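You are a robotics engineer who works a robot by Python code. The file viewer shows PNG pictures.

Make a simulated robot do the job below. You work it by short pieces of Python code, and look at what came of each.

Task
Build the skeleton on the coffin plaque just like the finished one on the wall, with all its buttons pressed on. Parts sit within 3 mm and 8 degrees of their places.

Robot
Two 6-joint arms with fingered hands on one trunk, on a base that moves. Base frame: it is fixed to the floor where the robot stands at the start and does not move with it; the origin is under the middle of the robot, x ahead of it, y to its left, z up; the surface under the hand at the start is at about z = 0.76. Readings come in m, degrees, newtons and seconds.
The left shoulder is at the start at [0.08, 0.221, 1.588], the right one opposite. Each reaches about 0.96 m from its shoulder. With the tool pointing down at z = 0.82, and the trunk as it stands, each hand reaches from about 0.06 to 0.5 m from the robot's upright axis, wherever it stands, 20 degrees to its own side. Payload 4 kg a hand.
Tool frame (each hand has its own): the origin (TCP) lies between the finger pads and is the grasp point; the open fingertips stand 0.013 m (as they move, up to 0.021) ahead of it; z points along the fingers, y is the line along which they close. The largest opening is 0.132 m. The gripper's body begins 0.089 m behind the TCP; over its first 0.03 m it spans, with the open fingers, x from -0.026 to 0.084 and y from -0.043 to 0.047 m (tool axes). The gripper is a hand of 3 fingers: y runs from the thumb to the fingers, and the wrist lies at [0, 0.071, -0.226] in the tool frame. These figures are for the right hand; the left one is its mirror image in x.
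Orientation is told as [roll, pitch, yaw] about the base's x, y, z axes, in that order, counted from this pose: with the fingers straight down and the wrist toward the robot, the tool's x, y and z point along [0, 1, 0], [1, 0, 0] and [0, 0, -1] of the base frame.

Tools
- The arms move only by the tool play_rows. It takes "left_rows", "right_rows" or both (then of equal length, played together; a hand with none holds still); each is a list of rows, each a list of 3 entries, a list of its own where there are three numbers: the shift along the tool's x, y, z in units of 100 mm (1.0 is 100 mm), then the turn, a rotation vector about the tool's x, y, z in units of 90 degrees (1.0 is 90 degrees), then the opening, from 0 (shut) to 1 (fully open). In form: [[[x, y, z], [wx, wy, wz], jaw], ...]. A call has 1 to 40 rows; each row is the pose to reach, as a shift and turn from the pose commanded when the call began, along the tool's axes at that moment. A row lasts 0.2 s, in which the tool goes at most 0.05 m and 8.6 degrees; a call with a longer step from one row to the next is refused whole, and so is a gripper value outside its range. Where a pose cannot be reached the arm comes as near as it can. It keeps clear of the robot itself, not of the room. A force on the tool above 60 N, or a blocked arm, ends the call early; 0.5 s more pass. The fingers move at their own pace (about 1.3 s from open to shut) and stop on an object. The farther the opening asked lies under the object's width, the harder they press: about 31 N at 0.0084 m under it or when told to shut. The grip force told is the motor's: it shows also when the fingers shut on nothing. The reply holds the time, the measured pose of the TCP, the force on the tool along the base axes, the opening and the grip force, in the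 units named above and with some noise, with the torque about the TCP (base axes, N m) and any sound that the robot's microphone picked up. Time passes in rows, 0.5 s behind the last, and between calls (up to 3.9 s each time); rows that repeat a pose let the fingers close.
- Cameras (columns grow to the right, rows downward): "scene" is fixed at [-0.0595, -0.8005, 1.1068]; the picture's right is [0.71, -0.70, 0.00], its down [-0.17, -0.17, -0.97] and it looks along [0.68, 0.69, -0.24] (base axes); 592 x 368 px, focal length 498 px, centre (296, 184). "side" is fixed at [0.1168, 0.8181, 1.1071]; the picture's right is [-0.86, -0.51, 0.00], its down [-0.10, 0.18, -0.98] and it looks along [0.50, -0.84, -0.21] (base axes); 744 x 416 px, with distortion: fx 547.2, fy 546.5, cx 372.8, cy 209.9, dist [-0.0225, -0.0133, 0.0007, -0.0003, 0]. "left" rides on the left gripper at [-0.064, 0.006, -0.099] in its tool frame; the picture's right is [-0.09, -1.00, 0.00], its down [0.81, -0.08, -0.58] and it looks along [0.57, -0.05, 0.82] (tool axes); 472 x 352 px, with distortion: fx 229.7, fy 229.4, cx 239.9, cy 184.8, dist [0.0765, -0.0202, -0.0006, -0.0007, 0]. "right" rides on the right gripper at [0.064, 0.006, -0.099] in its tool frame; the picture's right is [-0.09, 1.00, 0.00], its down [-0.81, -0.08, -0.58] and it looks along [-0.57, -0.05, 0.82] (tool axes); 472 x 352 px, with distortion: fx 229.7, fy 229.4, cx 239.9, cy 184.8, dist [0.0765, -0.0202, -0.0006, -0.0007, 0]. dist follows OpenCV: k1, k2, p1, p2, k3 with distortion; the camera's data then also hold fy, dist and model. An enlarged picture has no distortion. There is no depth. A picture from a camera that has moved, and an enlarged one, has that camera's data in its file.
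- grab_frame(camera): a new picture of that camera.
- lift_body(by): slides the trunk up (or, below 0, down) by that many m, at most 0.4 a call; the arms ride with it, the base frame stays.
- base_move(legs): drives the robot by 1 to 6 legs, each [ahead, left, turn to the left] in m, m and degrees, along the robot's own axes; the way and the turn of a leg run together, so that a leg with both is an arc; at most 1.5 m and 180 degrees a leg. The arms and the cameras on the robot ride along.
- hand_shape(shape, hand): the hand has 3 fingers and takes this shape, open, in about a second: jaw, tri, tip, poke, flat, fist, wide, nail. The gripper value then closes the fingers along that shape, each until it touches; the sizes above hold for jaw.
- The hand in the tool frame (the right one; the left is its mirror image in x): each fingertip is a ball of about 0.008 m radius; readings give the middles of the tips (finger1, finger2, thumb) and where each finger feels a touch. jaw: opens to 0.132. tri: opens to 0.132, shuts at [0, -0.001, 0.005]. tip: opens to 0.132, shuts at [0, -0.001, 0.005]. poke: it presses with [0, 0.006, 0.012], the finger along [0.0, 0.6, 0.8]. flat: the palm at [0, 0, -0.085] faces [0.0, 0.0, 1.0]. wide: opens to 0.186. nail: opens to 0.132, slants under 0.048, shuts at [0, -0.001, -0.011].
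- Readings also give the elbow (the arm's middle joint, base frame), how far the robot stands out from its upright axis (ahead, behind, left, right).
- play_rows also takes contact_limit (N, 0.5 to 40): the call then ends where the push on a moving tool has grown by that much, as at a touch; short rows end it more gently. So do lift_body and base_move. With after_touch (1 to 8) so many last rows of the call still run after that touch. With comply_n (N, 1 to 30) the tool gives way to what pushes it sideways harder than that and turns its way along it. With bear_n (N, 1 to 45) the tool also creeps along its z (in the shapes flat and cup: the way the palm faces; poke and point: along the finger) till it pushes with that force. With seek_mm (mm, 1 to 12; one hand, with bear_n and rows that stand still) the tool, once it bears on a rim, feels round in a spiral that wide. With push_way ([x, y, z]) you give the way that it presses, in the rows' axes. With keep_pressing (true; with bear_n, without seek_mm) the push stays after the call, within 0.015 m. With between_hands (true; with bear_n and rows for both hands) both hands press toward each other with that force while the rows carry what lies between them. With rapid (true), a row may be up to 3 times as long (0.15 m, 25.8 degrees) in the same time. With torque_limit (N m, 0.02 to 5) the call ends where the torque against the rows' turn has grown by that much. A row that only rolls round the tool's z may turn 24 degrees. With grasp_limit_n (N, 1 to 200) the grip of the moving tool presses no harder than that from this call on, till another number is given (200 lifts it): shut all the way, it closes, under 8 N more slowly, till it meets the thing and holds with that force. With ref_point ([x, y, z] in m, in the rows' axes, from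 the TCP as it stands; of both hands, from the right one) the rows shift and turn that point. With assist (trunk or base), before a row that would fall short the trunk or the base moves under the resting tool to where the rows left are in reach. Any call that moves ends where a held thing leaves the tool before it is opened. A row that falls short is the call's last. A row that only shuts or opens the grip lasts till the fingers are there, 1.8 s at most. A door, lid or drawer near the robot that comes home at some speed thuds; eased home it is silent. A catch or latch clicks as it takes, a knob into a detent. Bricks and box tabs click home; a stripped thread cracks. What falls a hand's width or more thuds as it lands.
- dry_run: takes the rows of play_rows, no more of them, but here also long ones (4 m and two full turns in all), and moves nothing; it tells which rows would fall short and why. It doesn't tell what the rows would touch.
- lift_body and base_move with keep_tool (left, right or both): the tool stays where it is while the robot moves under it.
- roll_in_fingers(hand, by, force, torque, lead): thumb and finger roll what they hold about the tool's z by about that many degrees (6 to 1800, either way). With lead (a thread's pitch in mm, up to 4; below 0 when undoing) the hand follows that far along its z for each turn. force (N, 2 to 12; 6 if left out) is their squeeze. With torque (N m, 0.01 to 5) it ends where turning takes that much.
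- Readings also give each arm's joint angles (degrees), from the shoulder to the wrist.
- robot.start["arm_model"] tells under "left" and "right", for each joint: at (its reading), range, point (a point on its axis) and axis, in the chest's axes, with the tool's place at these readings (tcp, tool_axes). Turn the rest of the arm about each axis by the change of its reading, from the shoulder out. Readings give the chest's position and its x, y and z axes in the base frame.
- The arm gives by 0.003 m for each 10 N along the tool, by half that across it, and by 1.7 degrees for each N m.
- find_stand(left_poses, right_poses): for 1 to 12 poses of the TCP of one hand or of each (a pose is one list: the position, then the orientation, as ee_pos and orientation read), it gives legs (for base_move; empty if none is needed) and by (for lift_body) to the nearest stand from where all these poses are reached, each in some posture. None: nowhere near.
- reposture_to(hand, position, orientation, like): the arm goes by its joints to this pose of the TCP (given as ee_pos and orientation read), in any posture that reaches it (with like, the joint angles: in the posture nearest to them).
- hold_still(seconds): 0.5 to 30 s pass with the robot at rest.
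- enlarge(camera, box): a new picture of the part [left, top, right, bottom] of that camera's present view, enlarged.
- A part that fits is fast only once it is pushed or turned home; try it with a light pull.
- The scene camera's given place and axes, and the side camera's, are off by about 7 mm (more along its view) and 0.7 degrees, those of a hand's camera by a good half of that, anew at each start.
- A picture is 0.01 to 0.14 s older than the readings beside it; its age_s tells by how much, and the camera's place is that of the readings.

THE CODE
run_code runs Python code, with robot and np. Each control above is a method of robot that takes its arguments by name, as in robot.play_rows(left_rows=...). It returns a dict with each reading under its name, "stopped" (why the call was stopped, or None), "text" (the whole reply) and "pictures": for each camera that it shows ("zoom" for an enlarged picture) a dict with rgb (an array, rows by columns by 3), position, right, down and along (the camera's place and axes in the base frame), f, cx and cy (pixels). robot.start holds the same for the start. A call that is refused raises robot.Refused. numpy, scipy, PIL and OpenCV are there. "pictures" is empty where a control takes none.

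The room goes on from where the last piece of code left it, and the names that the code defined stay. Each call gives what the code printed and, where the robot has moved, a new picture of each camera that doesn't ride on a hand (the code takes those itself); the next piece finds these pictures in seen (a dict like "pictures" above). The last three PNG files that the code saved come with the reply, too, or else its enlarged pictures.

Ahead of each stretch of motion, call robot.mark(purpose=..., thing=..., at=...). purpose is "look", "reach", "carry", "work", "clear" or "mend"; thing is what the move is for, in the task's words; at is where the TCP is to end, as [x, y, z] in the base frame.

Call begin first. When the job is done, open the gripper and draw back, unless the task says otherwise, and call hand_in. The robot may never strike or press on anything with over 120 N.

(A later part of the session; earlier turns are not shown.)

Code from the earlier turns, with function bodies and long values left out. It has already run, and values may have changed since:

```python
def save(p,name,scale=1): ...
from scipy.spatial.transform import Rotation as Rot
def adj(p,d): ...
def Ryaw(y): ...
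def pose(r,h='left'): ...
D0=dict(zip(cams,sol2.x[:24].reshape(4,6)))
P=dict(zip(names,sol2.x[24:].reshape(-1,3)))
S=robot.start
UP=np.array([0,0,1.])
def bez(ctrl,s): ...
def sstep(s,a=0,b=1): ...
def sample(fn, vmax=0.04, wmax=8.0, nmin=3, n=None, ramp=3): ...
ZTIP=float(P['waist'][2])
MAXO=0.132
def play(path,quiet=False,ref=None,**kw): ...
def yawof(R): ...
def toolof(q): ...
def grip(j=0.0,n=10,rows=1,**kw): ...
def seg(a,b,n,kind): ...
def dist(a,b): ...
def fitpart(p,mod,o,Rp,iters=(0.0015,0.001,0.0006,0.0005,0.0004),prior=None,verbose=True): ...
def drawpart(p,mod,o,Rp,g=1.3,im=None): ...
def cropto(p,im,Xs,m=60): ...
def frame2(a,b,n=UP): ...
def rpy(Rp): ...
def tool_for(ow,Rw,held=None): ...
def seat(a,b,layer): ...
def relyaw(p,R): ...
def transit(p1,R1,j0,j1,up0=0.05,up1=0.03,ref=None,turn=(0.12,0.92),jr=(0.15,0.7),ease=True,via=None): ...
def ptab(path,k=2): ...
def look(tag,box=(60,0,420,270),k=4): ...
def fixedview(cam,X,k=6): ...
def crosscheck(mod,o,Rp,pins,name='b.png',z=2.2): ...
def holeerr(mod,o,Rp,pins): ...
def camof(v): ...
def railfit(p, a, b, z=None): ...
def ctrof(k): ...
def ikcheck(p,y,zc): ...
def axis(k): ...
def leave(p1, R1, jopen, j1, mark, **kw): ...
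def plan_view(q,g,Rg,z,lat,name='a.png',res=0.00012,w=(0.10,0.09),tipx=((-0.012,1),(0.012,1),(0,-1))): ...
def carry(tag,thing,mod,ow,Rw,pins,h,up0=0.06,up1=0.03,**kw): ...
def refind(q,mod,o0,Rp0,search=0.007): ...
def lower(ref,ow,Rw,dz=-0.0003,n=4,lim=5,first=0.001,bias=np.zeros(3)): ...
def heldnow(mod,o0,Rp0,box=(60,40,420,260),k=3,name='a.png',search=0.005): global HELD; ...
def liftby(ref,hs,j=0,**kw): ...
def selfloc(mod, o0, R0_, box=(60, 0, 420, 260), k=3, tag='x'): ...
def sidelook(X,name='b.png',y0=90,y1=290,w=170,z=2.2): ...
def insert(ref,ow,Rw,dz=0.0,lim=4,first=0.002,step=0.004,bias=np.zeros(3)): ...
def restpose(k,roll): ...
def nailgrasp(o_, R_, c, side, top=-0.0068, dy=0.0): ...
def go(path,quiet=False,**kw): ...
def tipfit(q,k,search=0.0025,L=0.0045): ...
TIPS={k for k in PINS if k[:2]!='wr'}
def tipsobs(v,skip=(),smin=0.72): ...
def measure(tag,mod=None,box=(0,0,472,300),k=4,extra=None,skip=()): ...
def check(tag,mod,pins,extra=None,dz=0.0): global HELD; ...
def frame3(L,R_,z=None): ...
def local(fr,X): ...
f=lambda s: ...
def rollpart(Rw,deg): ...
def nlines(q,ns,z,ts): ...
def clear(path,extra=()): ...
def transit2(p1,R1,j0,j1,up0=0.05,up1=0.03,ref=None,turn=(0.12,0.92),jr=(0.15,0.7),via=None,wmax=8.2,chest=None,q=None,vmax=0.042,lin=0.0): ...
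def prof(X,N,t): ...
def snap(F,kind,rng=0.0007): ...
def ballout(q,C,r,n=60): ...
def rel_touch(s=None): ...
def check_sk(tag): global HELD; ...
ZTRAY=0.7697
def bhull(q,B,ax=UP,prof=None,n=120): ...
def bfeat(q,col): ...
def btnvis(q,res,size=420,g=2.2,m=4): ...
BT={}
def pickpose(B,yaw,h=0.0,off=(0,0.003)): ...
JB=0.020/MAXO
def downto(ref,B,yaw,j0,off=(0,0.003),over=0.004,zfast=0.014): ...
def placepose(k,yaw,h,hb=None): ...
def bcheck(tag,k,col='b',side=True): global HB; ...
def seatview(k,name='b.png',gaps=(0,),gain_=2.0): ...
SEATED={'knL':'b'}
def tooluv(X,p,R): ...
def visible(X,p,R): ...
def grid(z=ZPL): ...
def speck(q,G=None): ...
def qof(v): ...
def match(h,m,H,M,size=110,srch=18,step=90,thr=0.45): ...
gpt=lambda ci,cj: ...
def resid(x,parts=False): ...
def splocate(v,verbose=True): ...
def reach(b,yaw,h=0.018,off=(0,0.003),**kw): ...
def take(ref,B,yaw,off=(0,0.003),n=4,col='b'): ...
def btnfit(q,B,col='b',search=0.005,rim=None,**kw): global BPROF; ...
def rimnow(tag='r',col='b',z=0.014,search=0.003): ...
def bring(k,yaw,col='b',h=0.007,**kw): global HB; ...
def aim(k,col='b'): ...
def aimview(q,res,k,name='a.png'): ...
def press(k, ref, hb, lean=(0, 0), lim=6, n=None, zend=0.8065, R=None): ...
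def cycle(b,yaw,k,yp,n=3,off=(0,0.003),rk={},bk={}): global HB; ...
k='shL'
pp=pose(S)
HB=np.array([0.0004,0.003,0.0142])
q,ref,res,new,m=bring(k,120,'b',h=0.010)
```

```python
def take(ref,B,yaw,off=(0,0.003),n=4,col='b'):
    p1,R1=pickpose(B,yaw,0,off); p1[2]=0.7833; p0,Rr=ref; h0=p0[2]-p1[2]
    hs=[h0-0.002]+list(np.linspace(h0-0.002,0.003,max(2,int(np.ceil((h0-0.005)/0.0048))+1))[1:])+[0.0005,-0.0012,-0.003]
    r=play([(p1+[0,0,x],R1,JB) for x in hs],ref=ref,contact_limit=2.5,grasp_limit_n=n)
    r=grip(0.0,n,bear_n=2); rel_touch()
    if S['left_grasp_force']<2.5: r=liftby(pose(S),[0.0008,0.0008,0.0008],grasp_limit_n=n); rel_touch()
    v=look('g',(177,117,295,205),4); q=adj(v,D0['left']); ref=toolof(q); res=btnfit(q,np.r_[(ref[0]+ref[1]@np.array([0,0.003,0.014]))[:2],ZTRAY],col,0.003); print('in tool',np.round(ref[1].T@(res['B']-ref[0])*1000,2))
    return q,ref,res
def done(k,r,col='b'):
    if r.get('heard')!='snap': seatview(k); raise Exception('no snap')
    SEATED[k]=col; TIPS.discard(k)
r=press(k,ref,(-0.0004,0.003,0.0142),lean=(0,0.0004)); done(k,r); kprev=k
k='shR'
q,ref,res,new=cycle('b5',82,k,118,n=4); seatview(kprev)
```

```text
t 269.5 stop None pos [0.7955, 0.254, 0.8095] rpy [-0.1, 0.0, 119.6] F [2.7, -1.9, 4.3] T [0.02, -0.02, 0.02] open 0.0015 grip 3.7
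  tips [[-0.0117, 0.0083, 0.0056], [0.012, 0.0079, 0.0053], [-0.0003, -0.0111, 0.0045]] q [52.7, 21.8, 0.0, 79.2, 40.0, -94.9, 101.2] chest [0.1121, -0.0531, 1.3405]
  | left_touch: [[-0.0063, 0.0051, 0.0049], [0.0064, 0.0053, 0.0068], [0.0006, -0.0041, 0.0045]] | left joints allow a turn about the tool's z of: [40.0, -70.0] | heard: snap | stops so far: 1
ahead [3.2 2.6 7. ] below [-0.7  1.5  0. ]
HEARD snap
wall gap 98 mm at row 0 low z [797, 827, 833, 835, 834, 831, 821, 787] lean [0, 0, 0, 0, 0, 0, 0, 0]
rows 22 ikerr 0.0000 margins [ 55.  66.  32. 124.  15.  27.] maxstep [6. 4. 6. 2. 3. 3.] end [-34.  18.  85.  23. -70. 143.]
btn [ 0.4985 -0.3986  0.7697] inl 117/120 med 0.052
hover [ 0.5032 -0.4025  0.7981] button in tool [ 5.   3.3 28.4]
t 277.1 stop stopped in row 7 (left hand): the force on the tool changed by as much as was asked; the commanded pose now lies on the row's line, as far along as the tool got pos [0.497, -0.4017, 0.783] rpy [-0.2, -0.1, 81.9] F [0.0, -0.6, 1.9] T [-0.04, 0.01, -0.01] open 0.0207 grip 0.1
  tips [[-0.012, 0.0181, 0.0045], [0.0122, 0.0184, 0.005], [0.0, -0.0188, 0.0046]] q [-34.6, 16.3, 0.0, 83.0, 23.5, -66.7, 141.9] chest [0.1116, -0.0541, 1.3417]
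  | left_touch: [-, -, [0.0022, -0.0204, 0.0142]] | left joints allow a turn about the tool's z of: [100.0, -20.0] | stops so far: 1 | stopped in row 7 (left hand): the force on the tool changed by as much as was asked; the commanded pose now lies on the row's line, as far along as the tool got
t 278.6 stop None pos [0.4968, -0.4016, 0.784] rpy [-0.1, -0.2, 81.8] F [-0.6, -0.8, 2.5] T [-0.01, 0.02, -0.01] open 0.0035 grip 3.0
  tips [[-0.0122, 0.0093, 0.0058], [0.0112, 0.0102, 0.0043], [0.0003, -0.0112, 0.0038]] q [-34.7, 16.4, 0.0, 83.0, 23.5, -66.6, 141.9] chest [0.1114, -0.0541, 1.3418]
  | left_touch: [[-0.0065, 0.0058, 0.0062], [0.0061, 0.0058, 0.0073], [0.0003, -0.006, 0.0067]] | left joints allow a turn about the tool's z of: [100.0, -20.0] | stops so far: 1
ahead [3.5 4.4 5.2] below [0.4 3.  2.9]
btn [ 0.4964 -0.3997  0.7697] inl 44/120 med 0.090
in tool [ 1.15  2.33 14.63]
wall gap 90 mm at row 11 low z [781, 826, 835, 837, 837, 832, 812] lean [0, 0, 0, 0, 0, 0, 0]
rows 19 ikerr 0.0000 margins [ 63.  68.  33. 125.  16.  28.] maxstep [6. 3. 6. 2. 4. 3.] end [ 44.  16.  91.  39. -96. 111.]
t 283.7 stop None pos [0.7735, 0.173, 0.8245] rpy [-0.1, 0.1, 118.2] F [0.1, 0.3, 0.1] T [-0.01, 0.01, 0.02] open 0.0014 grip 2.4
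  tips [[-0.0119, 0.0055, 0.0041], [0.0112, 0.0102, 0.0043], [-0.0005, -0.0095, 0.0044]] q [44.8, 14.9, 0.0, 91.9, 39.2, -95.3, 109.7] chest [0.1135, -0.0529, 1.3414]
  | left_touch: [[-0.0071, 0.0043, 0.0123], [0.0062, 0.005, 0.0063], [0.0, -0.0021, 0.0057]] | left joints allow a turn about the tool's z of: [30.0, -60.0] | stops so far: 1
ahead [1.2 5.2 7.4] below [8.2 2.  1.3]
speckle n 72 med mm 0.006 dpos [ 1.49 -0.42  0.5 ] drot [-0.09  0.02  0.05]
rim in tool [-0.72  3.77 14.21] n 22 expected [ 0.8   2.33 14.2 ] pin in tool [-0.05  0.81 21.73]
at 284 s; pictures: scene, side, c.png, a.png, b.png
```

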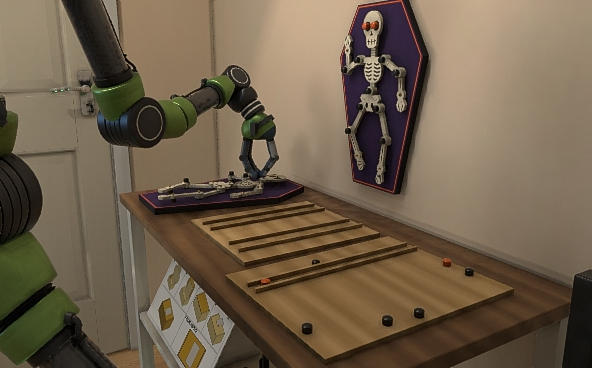

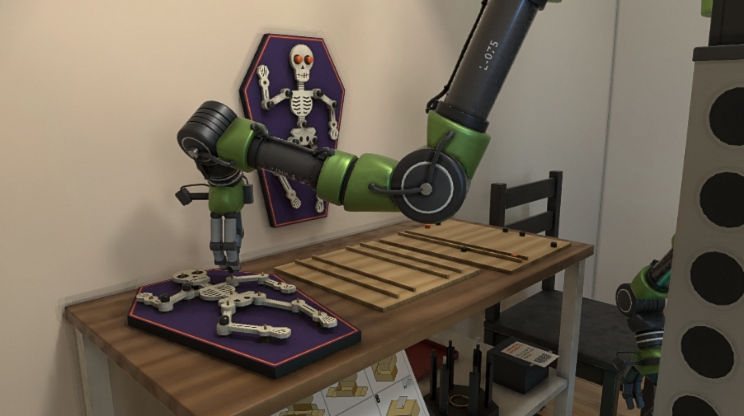

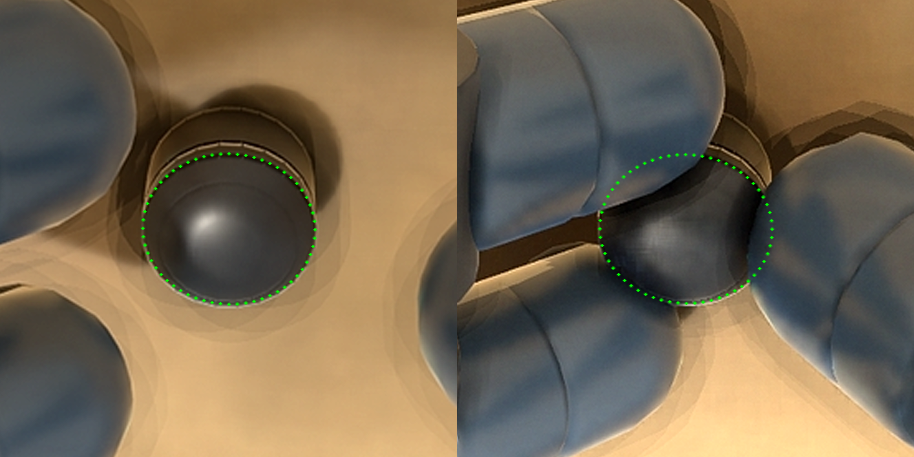

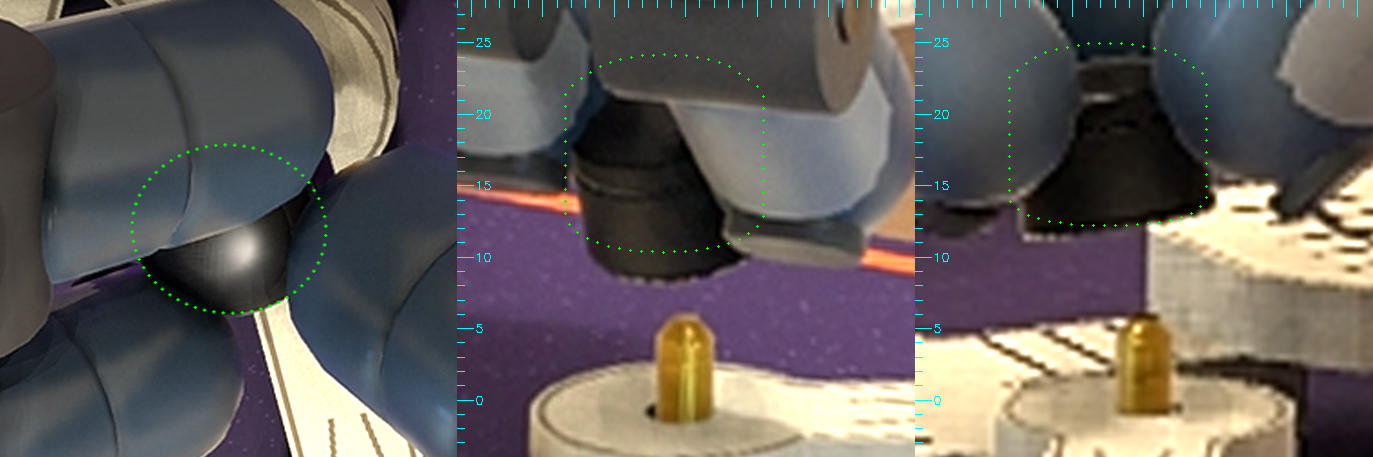

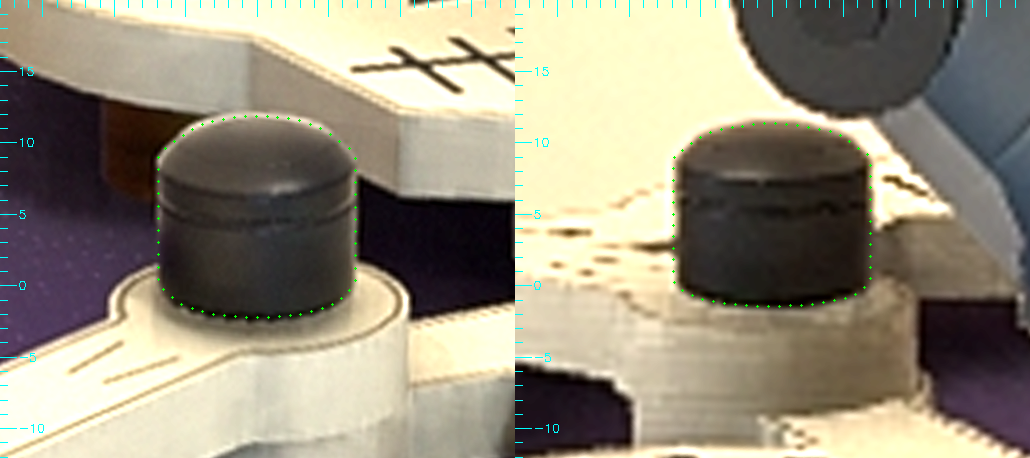

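```python
def press2(k,ref,hb,tilt,frac=0.55,lim=6,n=None,over=0.0035):
    # tilt: lean of the button's top along base x, y in degrees
    p0,Rr=ref; t=np.radians(np.r_[tilt,0]); W=Rot.from_rotvec(-frac*np.cross(UP,t)).as_matrix(); R1=W@Rr; hb=np.asarray(hb); tip=np.r_[P[k][:2],ZTIP]
    h0=(p0+Rr@hb-tip)[2]; h1=max(h0-0.002,min(h0,0.003)); hs=[h1]+list(np.linspace(h1,-0.0057-over,max(3,int(np.ceil((h1+0.0057+over)/0.0026)))+1)[1:])
    dl=-(1-frac)*t*0.0088; f0=p0+Rr@hb; Rm=Rot.from_rotvec(-0.6*frac*np.cross(UP,t)).as_matrix()@Rr
    path=[(np.r_[(0.6*tip+0.4*f0)[:2],f0[2]-0.3*(h0-h1)]-Rm@hb,Rm,0)] if (np.linalg.norm(t)*frac>0.03 or (h0<0.005 and np.linalg.norm((f0-tip)[:2])>0.0015)) else []
    path+=[(tip+[0,0,h]+dl*np.clip((-0.001-h)/0.004,0,1)-R1@hb,R1,0) for h in hs]
    robot.mark(purpose='work',thing='button, pressed onto its pin',at=(tip-[0,0,0.0057]-R1@hb).tolist())
    kw={} if n is None else dict(grasp_limit_n=n)
    r=play(path,ref=ref,contact_limit=lim,**kw); rel_touch(); print('HEARD',r.get('heard')); return r
r=press2(k,ref,(0.0003,0.00275,0.0153),(-0.5,10.9)); seatview(k)
```

```text
t 285.8 stop None pos [0.7754, 0.1712, 0.8106] rpy [-2.8, -5.4, 118.3] F [0.4, 1.3, 2.9] T [0.02, -0.01, -0.01] open 0.0014 grip 4.2
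  tips [[-0.0122, 0.0049, 0.0042], [0.0119, 0.009, 0.0049], [-0.0005, -0.0095, 0.0044]] q [41.5, 13.9, 0.0, 91.7, 32.7, -92.4, 109.4] chest [0.1131, -0.0532, 1.3414]
  | left_touch: [[-0.0068, 0.004, 0.0102], [0.0057, 0.0067, 0.0075], [-0.0003, -0.0031, 0.0067]] | left joints allow a turn about the tool's z of: [40.0, -60.0] | heard: snap | stops so far: 1
ahead [0.9 2.3 6.4] below [6.  2.6 2.3]
HEARD snap
at 286 s; pictures: scene, side, b.png
```

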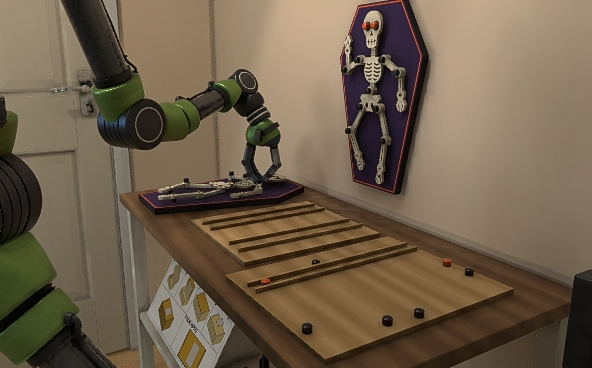

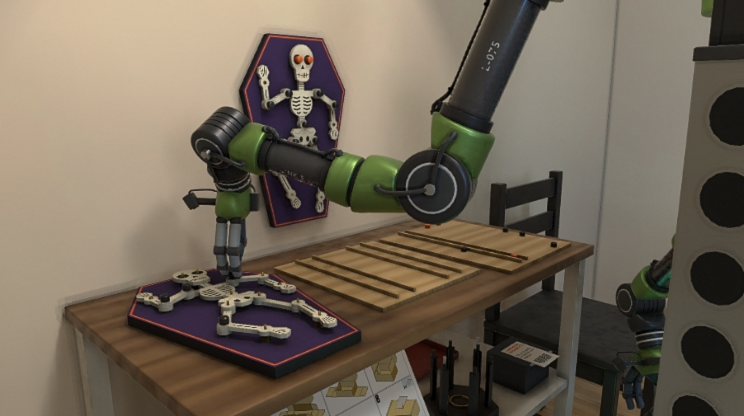

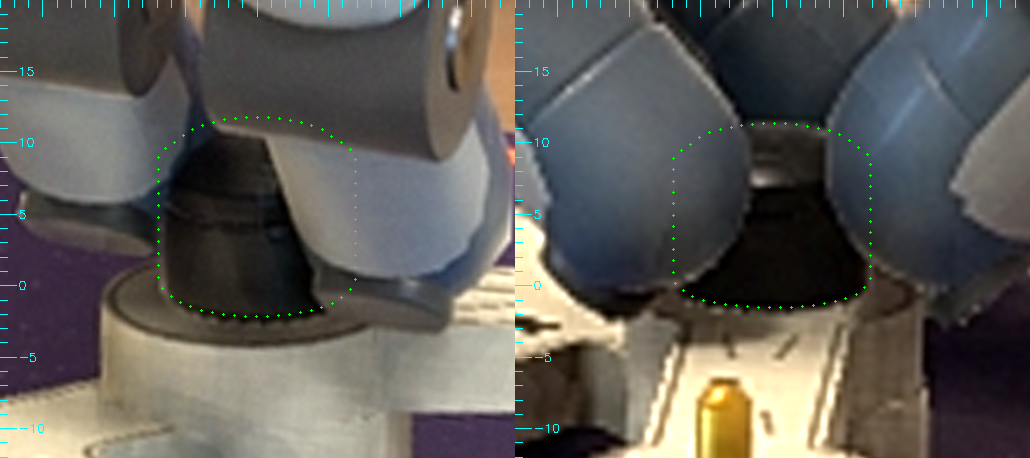

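```python
done(k,r); kprev=k
def take(ref,B,yaw,off=(0,0.003),n=3,col='b'):
    p1,R1=pickpose(B,yaw,0,off); p1[2]=0.7833; p0,Rr=ref; h0=p0[2]-p1[2]
    hs=[h0-0.002]+list(np.linspace(h0-0.002,0.003,max(2,int(np.ceil((h0-0.005)/0.0048))+1))[1:])+[0.0005,-0.0012,-0.003]
    r=play([(p1+[0,0,x],R1,JB) for x in hs],ref=ref,contact_limit=2.5,grasp_limit_n=n)
    r=grip(0.0,n,bear_n=2); rel_touch()
    if S['left_grasp_force']<1.8: r=liftby(pose(S),[0.0007,0.0007,0.0007],grasp_limit_n=n); rel_touch()
    v=look('g',(177,117,295,205),4); q=adj(v,D0['left']); ref=toolof(q); res=btnfit(q,np.r_[(ref[0]+ref[1]@np.array([0,0.003,0.014]))[:2],ZTRAY],col,0.003); print('in tool',np.round(ref[1].T@(res['B']-ref[0])*1000,2))
    return q,ref,res
def fetch(b,yaw,n=3,off=(0,0.003),**rk):
    col=b[0]; q,ref,res=reach(b,yaw,off=off,**rk); im1=btnvis(q,res,457,1.8,12)
    if res['n']<60 or np.linalg.norm(res['B']-BT[b])>0.004: save(im1,'a.png'); raise Exception('weak fit')
    q,ref,res=take(ref,res['B'],yaw,off=off,n=n,col=col); save(np.hstack([im1,btnvis(q,res,457,1.8,12)]),'c.png'); sidelook(res['B'],'a.png',w=130,z=2.2,y0=110,y1=270)
    return q,ref,res
k='elR'
q,ref,res=fetch('b7',77); seatview(kprev)
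```

```text
wall gap 77 mm at row 6 low z [795, 825, 832, 834, 834, 831, 822, 787] lean [6, 6, 5, 4, 3, 2, 0, 0]
rows 22 ikerr 0.0000 margins [ 66.  70.  35. 132.  18.  28.] maxstep [6. 4. 8. 1. 4. 3.] end [-38.  31.  65.  25. -64. 139.]
btn [ 0.4922 -0.4832  0.7697] inl 118/120 med 0.044
hover [ 0.4923 -0.4881  0.801 ] button in tool [ 1.1  4.7 31.3]
t 293.6 stop stopped in row 7 (left hand): the force on the tool changed by as much as was asked; the commanded pose now lies on the row's line, as far along as the tool got pos [0.4934, -0.485, 0.7838] rpy [-0.1, 0.0, 77.2] F [0.6, 1.2, 0.6] T [-0.01, -0.02, -0.02] open 0.0206 grip 0.0
  tips [[-0.0124, 0.0178, 0.0045], [0.0122, 0.018, 0.0049], [0.0006, -0.0185, 0.0042]] q [-38.3, 29.8, 0.0, 62.4, 25.8, -60.6, 137.5] chest [0.1131, -0.0553, 1.3415]
  | left joints allow a turn about the tool's z of: [70.0, -20.0] | stops so far: 1 | stopped in row 7 (left hand): the force on the tool changed by as much as was asked; the commanded pose now lies on the row's line, as far along as the tool got
t 295.2 stop None pos [0.4931, -0.485, 0.7839] rpy [-0.1, 0.1, 77.2] F [0.1, -1.7, 2.0] T [0.01, 0.0, 0.0] open 0.0044 grip 2.9
  tips [[-0.0122, 0.0087, 0.0044], [0.0114, 0.0098, 0.0051], [-0.0007, -0.012, 0.0039]] q [-38.3, 29.8, 0.0, 62.4, 25.8, -60.5, 137.5] chest [0.1127, -0.055, 1.3416]
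  | left_touch: [[-0.0076, 0.0075, 0.0089], [0.0082, 0.0067, 0.0089], [-0.0001, -0.0052, 0.005]] | left joints allow a turn about the tool's z of: [70.0, -20.0] | stops so far: 1
ahead [1.2 3.1 6.8] below [4.5 3.8 1.1]
btn [ 0.4933 -0.4836  0.7697] inl 57/120 med 0.052
in tool [ 0.7   2.19 13.85]
at 295 s; pictures: scene, side, c.png, a.png, b.png
```

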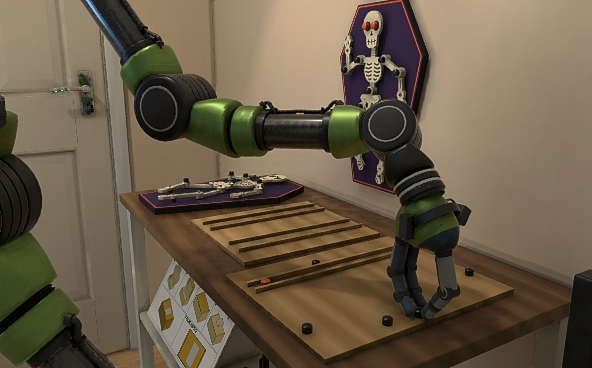

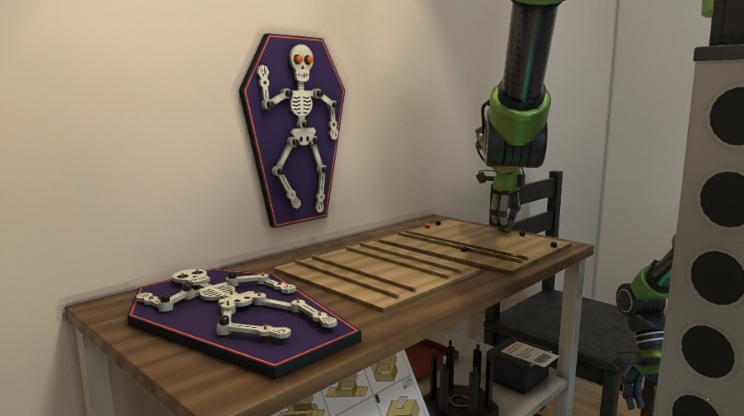

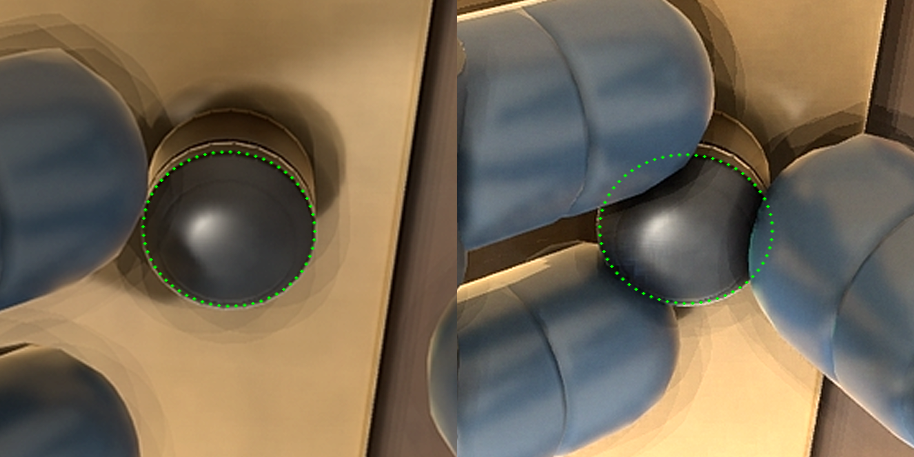

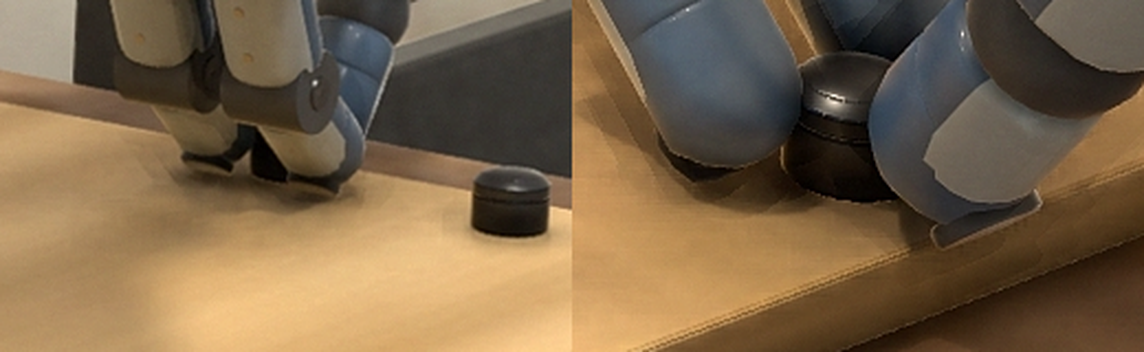

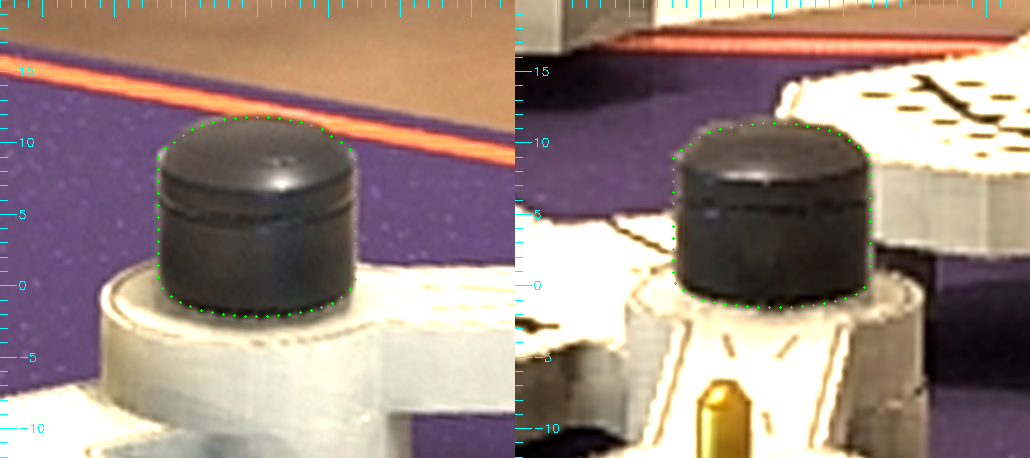

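```python
def transit3(p1,R1,j0,j1,up0,up1,vmax=0.029,wmax=8.2,turn=(0.12,0.92),ref=None,ramp=3):
    p0,Rr=ref or pose(S); (r0,a0),(r1,a1)=relyaw(p0,Rr),relyaw(p1,R1); dy=(r1+a1)-(r0+a0); y0=yawof(Rr)
    t0=Rot.from_matrix(Ryaw(y0).T@Rr).as_rotvec(); t1=Rot.from_matrix(Ryaw(y0+dy).T@R1).as_rotvec()
    A=p0+[0,0,up0]; B=p1+[0,0,up1]; ctrl=[p0,A,A,B,B,p1]
    def fn(s):
        u=sstep(s,*turn); return bez(ctrl,s),Ryaw(y0+dy*u)@Rot.from_rotvec(t0*(1-u)+t1*u).as_matrix(),j0+(j1-j0)*s
    return sample(fn,vmax=vmax,wmax=wmax,ramp=ramp)
def bring(k,yaw,col='b',h=0.010,up0=0.04,up1=0.026,vmax=0.029):
    p1,R1=placepose(k,yaw,h); path=transit3(p1,R1,0,0,up0,up1,vmax); clear(path)
    robot.mark(purpose='carry',thing='orange button' if col=='o' else 'black button',at=placepose(k,yaw,-0.0057)[0].tolist())
    r=go(path); rel_touch(); assert r['stopped'] is None,r['stopped']
    return aim(k,col)
HB=np.array([0.0006,0.0022,0.0142])
q,ref,res,new,m=bring(k,115); aimview(q,res,k)
```

```text
wall gap 92 mm at row 19 low z [777, 803, 811, 817, 821, 825, 828, 829, 824] lean [0, 0, 0, 0, 0, 0, 0, 0, 0]
rows 27 ikerr 0.0000 margins [ 66.  67.  35. 125.  16.  32.] maxstep [4. 3. 6. 1. 3. 2.] end [ 41.  10. 100.  39. -97. 112.]
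t 301.8 stop None pos [0.7431, 0.1338, 0.8231] rpy [0.0, -0.1, 114.7] F [-0.8, 0.0, 0.2] T [0.0, 0.0, -0.02] open 0.0043 grip 3.1
  tips [[-0.0122, 0.0087, 0.0044], [0.0114, 0.0098, 0.0051], [-0.0006, -0.0117, 0.0044]] q [41.1, 9.5, 0.0, 98.7, 39.2, -96.5, 110.8] chest [0.113, -0.0521, 1.3413]
  | left_touch: [[-0.006, 0.0068, 0.0057], [0.0057, 0.0067, 0.006], [0.0007, -0.0037, 0.0053]] | left joints allow a turn about the tool's z of: [30.0, -60.0] | stops so far: 1
ahead [1.9 3.1 8. ] below [1.3 0.9 0.9]
speckle n 51 med mm 0.005 dpos [ 0.3  -0.24 -0.06] drot [-0.07  0.05 -0.03]
rim in tool [ 0.29  2.59 14.2 ] n 28 expected [ 0.6  2.2 14.2] pin in tool [ 2.9   4.32 19.25]
at 302 s; pictures: scene, side, a.png
```

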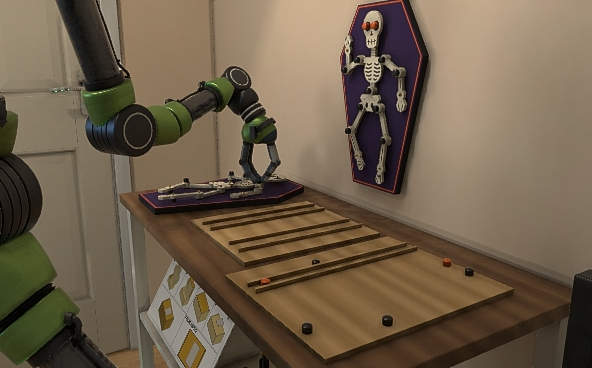

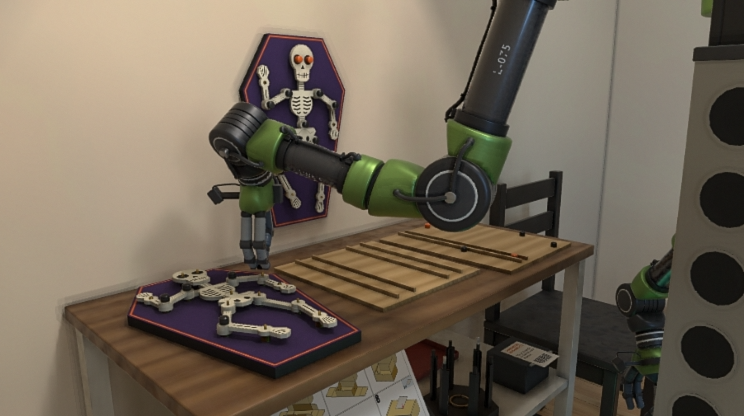

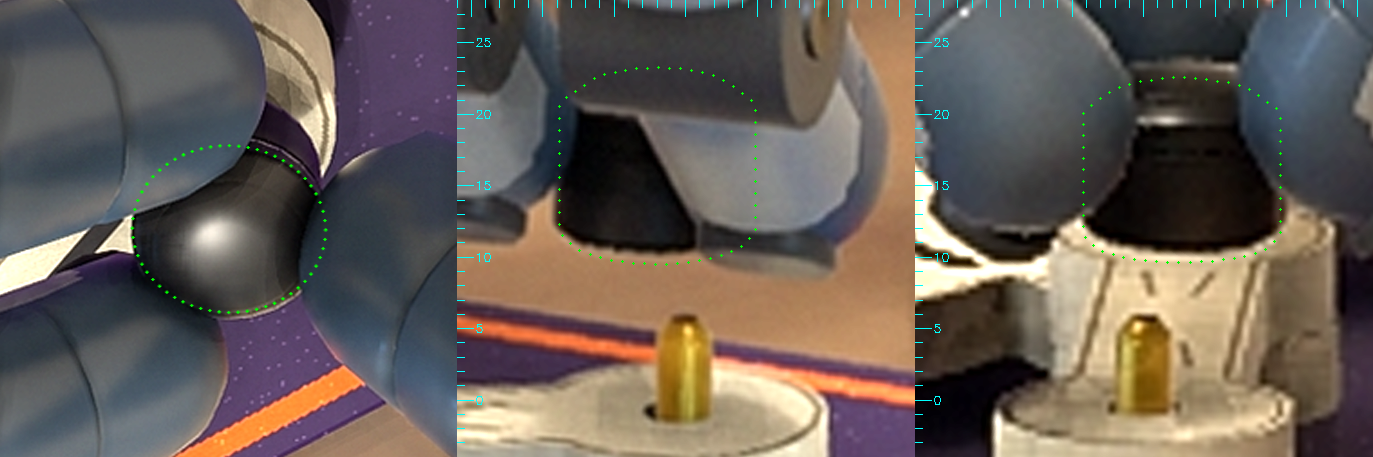

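```python
r=press2(k,ref,(0.0001,0.0026,0.0133),(0,0),over=0.003); done(k,r); kprev=k
k='waist'
q,ref,res=fetch('b8',72); seatview(kprev)
```

```text
t 303.3 stop None pos [0.7395, 0.1336, 0.8117] rpy [0.0, -0.1, 114.7] F [-0.4, 2.0, 3.3] T [0.0, 0.02, -0.03] open 0.004 grip 3.5
  tips [[-0.0122, 0.0087, 0.0044], [0.0114, 0.0098, 0.0051], [-0.0006, -0.0117, 0.0044]] q [41.1, 8.7, 0.0, 97.6, 39.1, -95.1, 109.6] chest [0.1127, -0.0519, 1.3414]
  | left_touch: [[-0.0075, 0.0063, 0.0075], [0.0072, 0.0068, 0.0084], [-0.0004, -0.0041, 0.0061]] | left joints allow a turn about the tool's z of: [30.0, -60.0] | stops so far: 1
ahead [2.4 3.  7.6] below [3.1 3.3 1.7]
HEARD None
Traceback (most recent call last):
  File "code147", line 2, in <module>
    r=press2(k,ref,(0.0001,0.0026,0.0133),(0,0),over=0.003); done(k,r); kprev=k
                                                             ~~~~^^^^^
  File "code143", line 11, in done
    if r.get('heard')!='snap': seatview(k); raise Exception('no snap')
                                            ^^^^^^^^^^^^^^^^^^^^^^^^^^
Exception: no snap
at 303 s; pictures: scene, side, b.png
```

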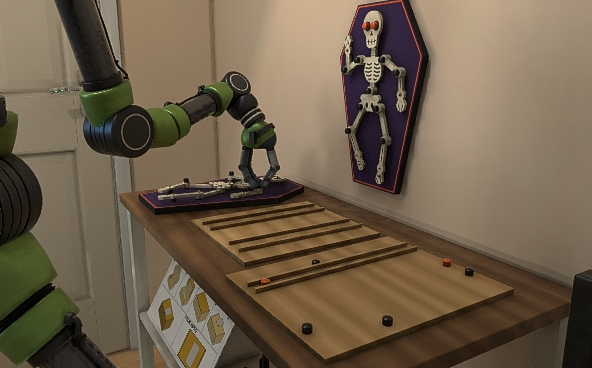

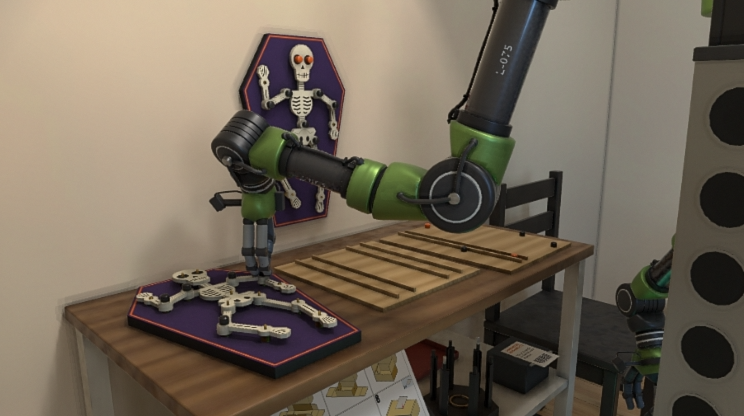

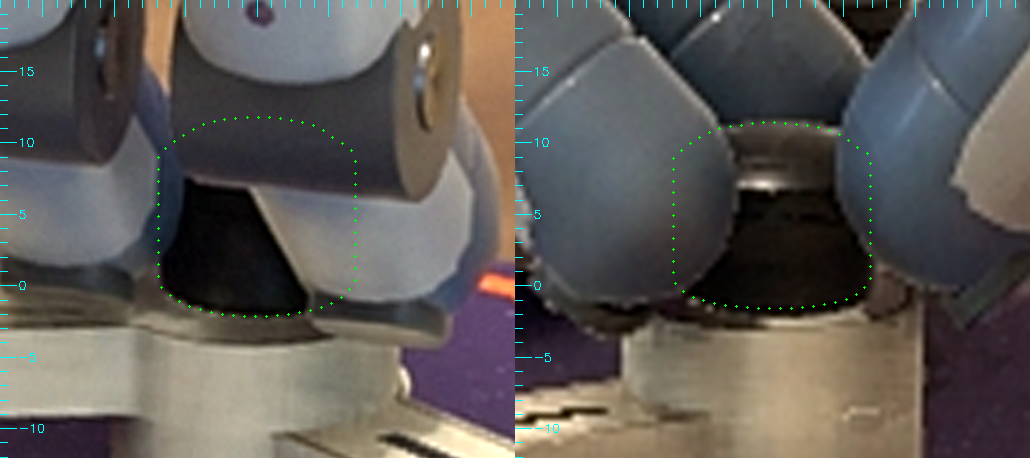

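```python
def toppress(k,ref=None,lim=7,up=0.0042):
    p0,Rr=ref or pose(S); j=0.014/MAXO
    robot.mark(purpose='work',thing='button, pressed home on its dome',at=(p0+[0,0,0.002]).tolist())
    r=play([(p0,Rr,j),(p0+[0,0,up+0.002],Rr,j),(p0+[0,0,up+0.002],Rr,0)],ref=(p0,Rr),grasp_limit_n=12); rel_touch(); h=r.get('heard')
    if h!='snap':
        p0,Rr=pose(S); r=play([(p0-[0,0,x],Rr,0) for x in (0.0015,0.003,0.0045,0.006)],ref=(p0,Rr),contact_limit=lim); rel_touch()
    print('HEARD',r.get('heard')); return r
r=toppress(k); seatview(k)
```

```text
t 305.6 stop None pos [0.7394, 0.1322, 0.8137] rpy [0.0, -0.1, 114.7] F [-0.2, 0.3, 1.6] T [0.05, 0.02, -0.01] open 0.0 grip 5.3
  tips [[-0.0119, 0.0039, 0.0041], [0.0119, 0.0083, 0.0048], [-0.0007, -0.0061, 0.0028]] q [41.1, 8.9, 0.0, 98.3, 39.2, -95.7, 110.1] chest [0.113, -0.0522, 1.3413]
  | left_touch: [[-0.0055, 0.0024, 0.0077], [0.0074, 0.0066, 0.0122], [-0.0012, -0.0006, 0.0078]] | left joints allow a turn about the tool's z of: [30.0, -60.0] | stops so far: 1
ahead [1.5 1.7 5.5] below [3.6 7.4 5. ]
t 306.9 stop stopped in row 4 (left hand): the force on the tool changed by as much as was asked; the commanded pose now lies on the row's line, as far along as the tool got pos [0.7398, 0.1331, 0.8154] rpy [0.0, -0.1, 114.7] F [0.3, -1.6, 2.6] T [0.01, 0.02, -0.01] open 0.0 grip 5.2
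  tips [[-0.0116, 0.003, 0.0033], [0.0121, 0.007, 0.0044], [0.0002, -0.0061, 0.0047]] q [41.1, 9.0, 0.0, 98.2, 39.2, -95.7, 110.1] chest [0.1126, -0.0525, 1.3412]
  | left_touch: [[-0.0061, 0.0017, 0.0075], [0.0069, 0.0051, 0.0119], [-0.0009, -0.001, 0.0083]] | left joints allow a turn about the tool's z of: [30.0, -60.0] | heard: snap | stops so far: 1 | stopped in row 4 (left hand): the force on the tool changed by as much as was asked; the commanded pose now lies on the row's line, as far along as the tool got
ahead [1.3 1.9 5.1] below [4.2 7.5 3.6]
HEARD snap
at 307 s; pictures: scene, side, b.png
```

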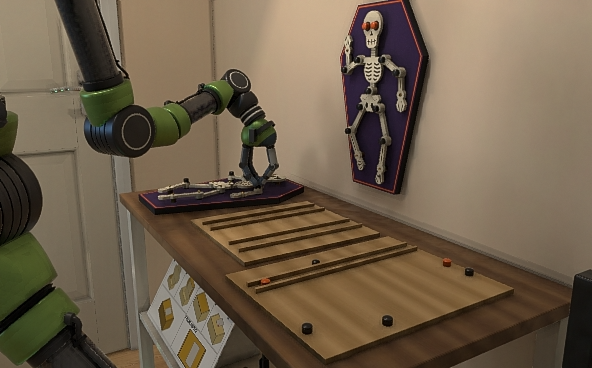

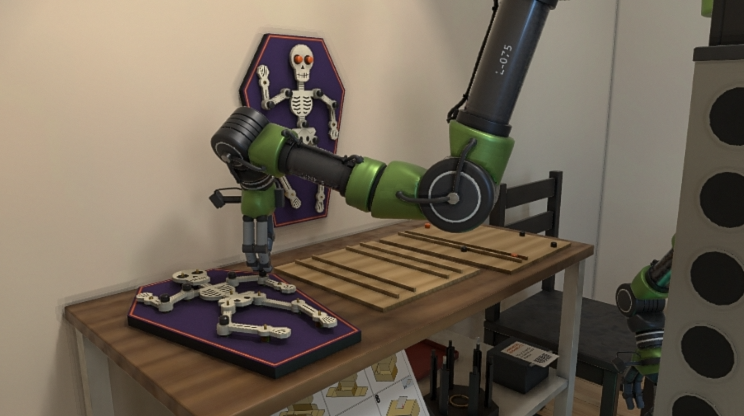

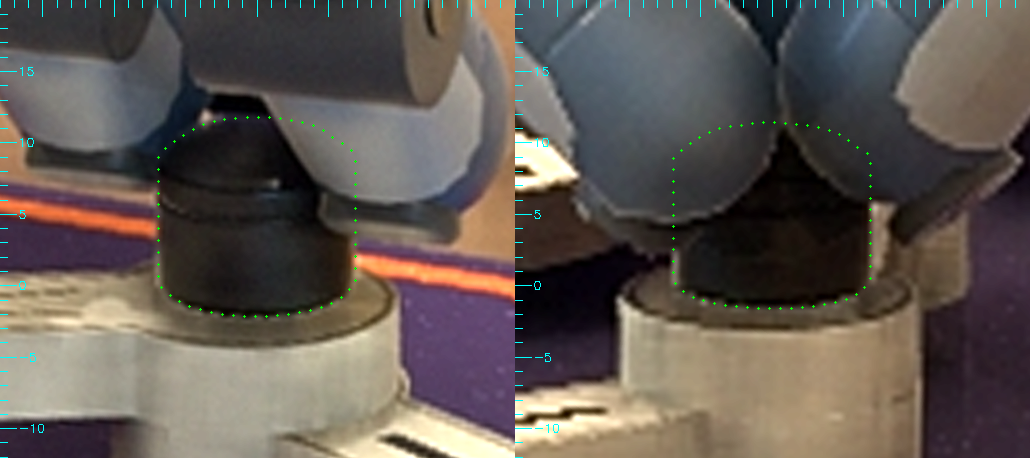

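```python
def toppress(k,lim=7):
    p0,Rr=pose(S); j=0.013/MAXO
    robot.mark(purpose='work',thing='button, pressed home on its dome',at=(p0+[0,0,0.003]).tolist())
    r=play([(p0+[0,0,0.002],Rr,j),(p0+[0,0,0.0062],Rr,j),(p0+[0,0,0.0062],Rr,0)]+[(p0+[0,0,x],Rr,0) for x in (0.004,0.002,0.0,-0.001)],ref=(p0,Rr),grasp_limit_n=10,contact_limit=lim); rel_touch()
    print('HEARD',r.get('heard')); return r
done(k,r); kprev=k
k='waist'
q,ref,res=fetch('b8',72); seatview(kprev)
```

```text
wall gap 102 mm at row 5 low z [803, 833, 839, 840, 839, 835, 812] lean [0, 0, 0, 0, 0, 0, 0]
rows 21 ikerr 0.0000 margins [ 65.  65.  30. 125.  16.  28.] maxstep [6. 4. 7. 2. 4. 3.] end [-42.  25.  73.  25. -67. 139.]
btn [ 0.4459 -0.4643  0.7697] inl 110/120 med 0.030
hover [ 0.4459 -0.4664  0.8008] button in tool [ 0.6  2.  31.1]
t 314.4 stop stopped in row 7 (left hand): the force on the tool changed by as much as was asked; the commanded pose now lies on the row's line, as far along as the tool got pos [0.4454, -0.467, 0.7839] rpy [0.2, 0.0, 72.1] F [-0.7, -0.1, 0.5] T [0.01, 0.0, 0.01] open 0.0196 grip 0.2
  tips [[-0.0121, 0.0178, 0.0052], [0.0117, 0.0179, 0.005], [-0.0004, -0.0191, 0.0047]] q [-41.7, 24.2, 0.0, 71.4, 25.9, -64.4, 137.6] chest [0.1113, -0.0557, 1.3405]
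  | left joints allow a turn about the tool's z of: [100.0, -20.0] | stops so far: 1 | stopped in row 7 (left hand): the force on the tool changed by as much as was asked; the commanded pose now lies on the row's line, as far along as the tool got
t 316.4 stop None pos [0.4453, -0.467, 0.7835] rpy [0.2, 0.1, 72.1] F [-0.8, -0.5, 2.0] T [-0.01, 0.02, 0.04] open 0.0074 grip 2.9
  tips [[-0.0119, 0.0066, 0.0049], [0.0122, 0.0063, 0.0043], [0.0004, -0.0155, 0.0047]] q [-41.7, 24.1, 0.0, 71.3, 26.0, -64.2, 137.5] chest [0.111, -0.0555, 1.3406]
  | left_touch: [[-0.0085, 0.0031, 0.0088], [0.0057, 0.002, 0.0056], [0.0002, -0.0106, 0.0075]] | left joints allow a turn about the tool's z of: [100.0, -20.0] | stops so far: 1
ahead [3.5 4.3 4.9] below [3.9 1.3 2.8]
btn [ 0.4435 -0.4698  0.7697] inl 22/120 med 0.107
in tool [ 1.24 -0.8  13.74]
at 316 s; pictures: scene, side, c.png, a.png, b.png
```

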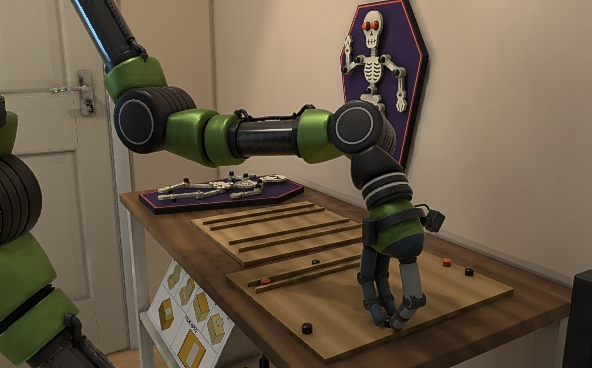

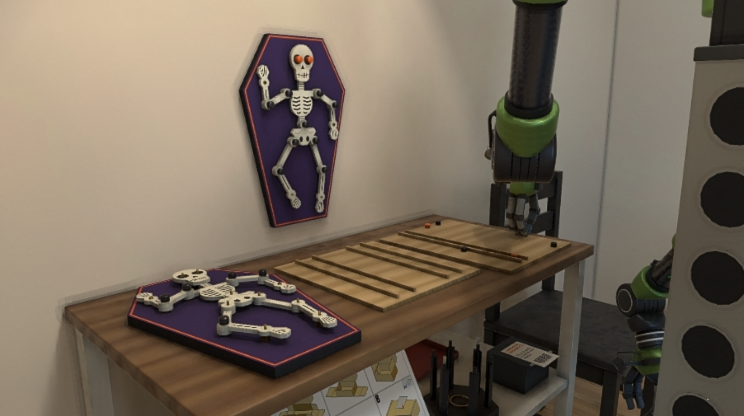

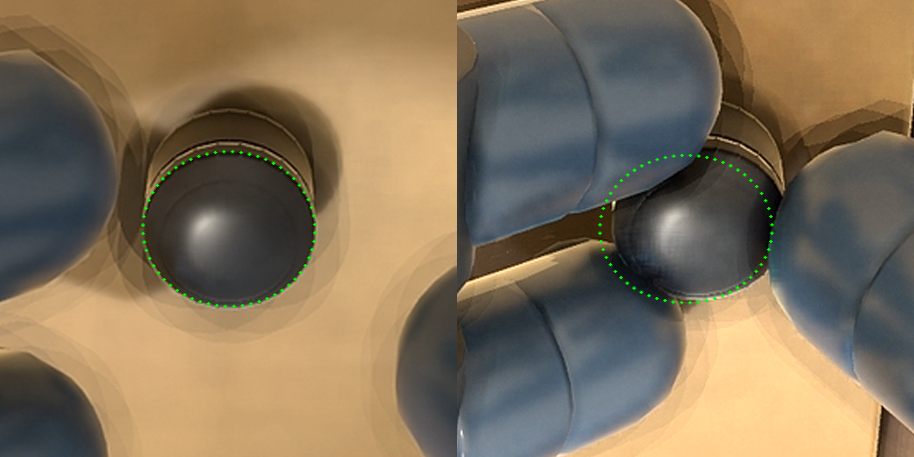

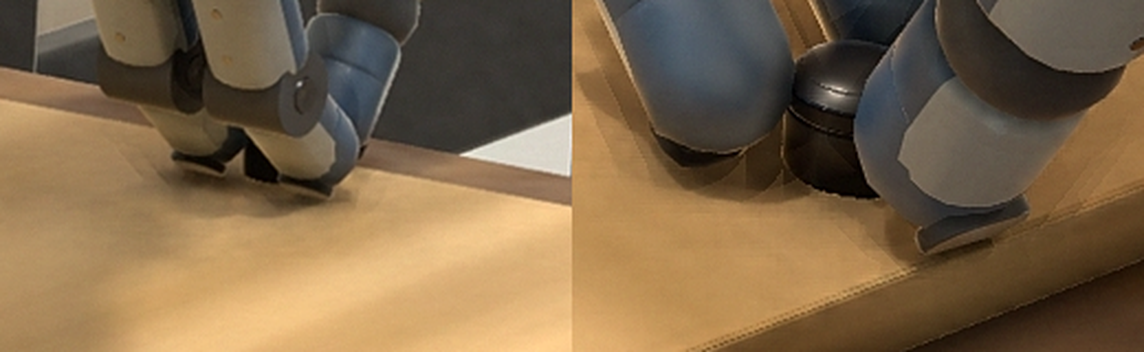

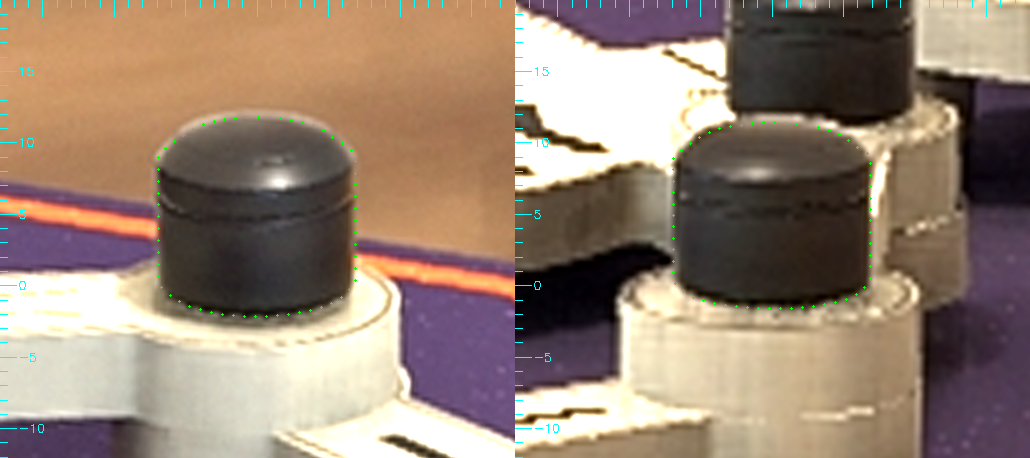

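```python
r=liftby(pose(S),[0.0007,0.0007,0.0007],grasp_limit_n=3); rel_touch()
HB=np.array([0.0006,-0.001,0.014]); q,res,x=rimnow(search=0.004); save(btnvis(q,res,500,2.2,10),'a.png'); sidelook(res['B'],'b.png',w=130,z=2.6,y0=110,y1=270)
```

```text
t 317.1 stop None pos [0.4453, -0.4669, 0.7835] rpy [0.2, 0.1, 72.1] F [-0.6, -0.5, 1.8] T [-0.04, 0.0, -0.01] open 0.0074 grip 3.1
  tips [[-0.0119, 0.0066, 0.0049], [0.0122, 0.0063, 0.0043], [0.0004, -0.0155, 0.0047]] q [-41.7, 24.1, 0.0, 71.4, 26.0, -64.2, 137.4] chest [0.111, -0.0555, 1.3406]
  | left_mean force: [-0.48, -0.87, 2.0] | left_touch: [[-0.0089, 0.0026, 0.0086], [0.0055, 0.0023, 0.0052], [-0.0004, -0.0123, 0.0097]] | right_mean force: [-0.18, 0.17, 0.09] | left joints allow a turn about the tool's z of: [100.0, -20.0] | stops so far: 1
ahead [4.  4.  3.2] below [3.7 0.9 5. ]
t 317.1 rim in tool at z=14: [ 0.77 -1.95] n 45
at 317 s; pictures: scene, side, a.png, b.png
```

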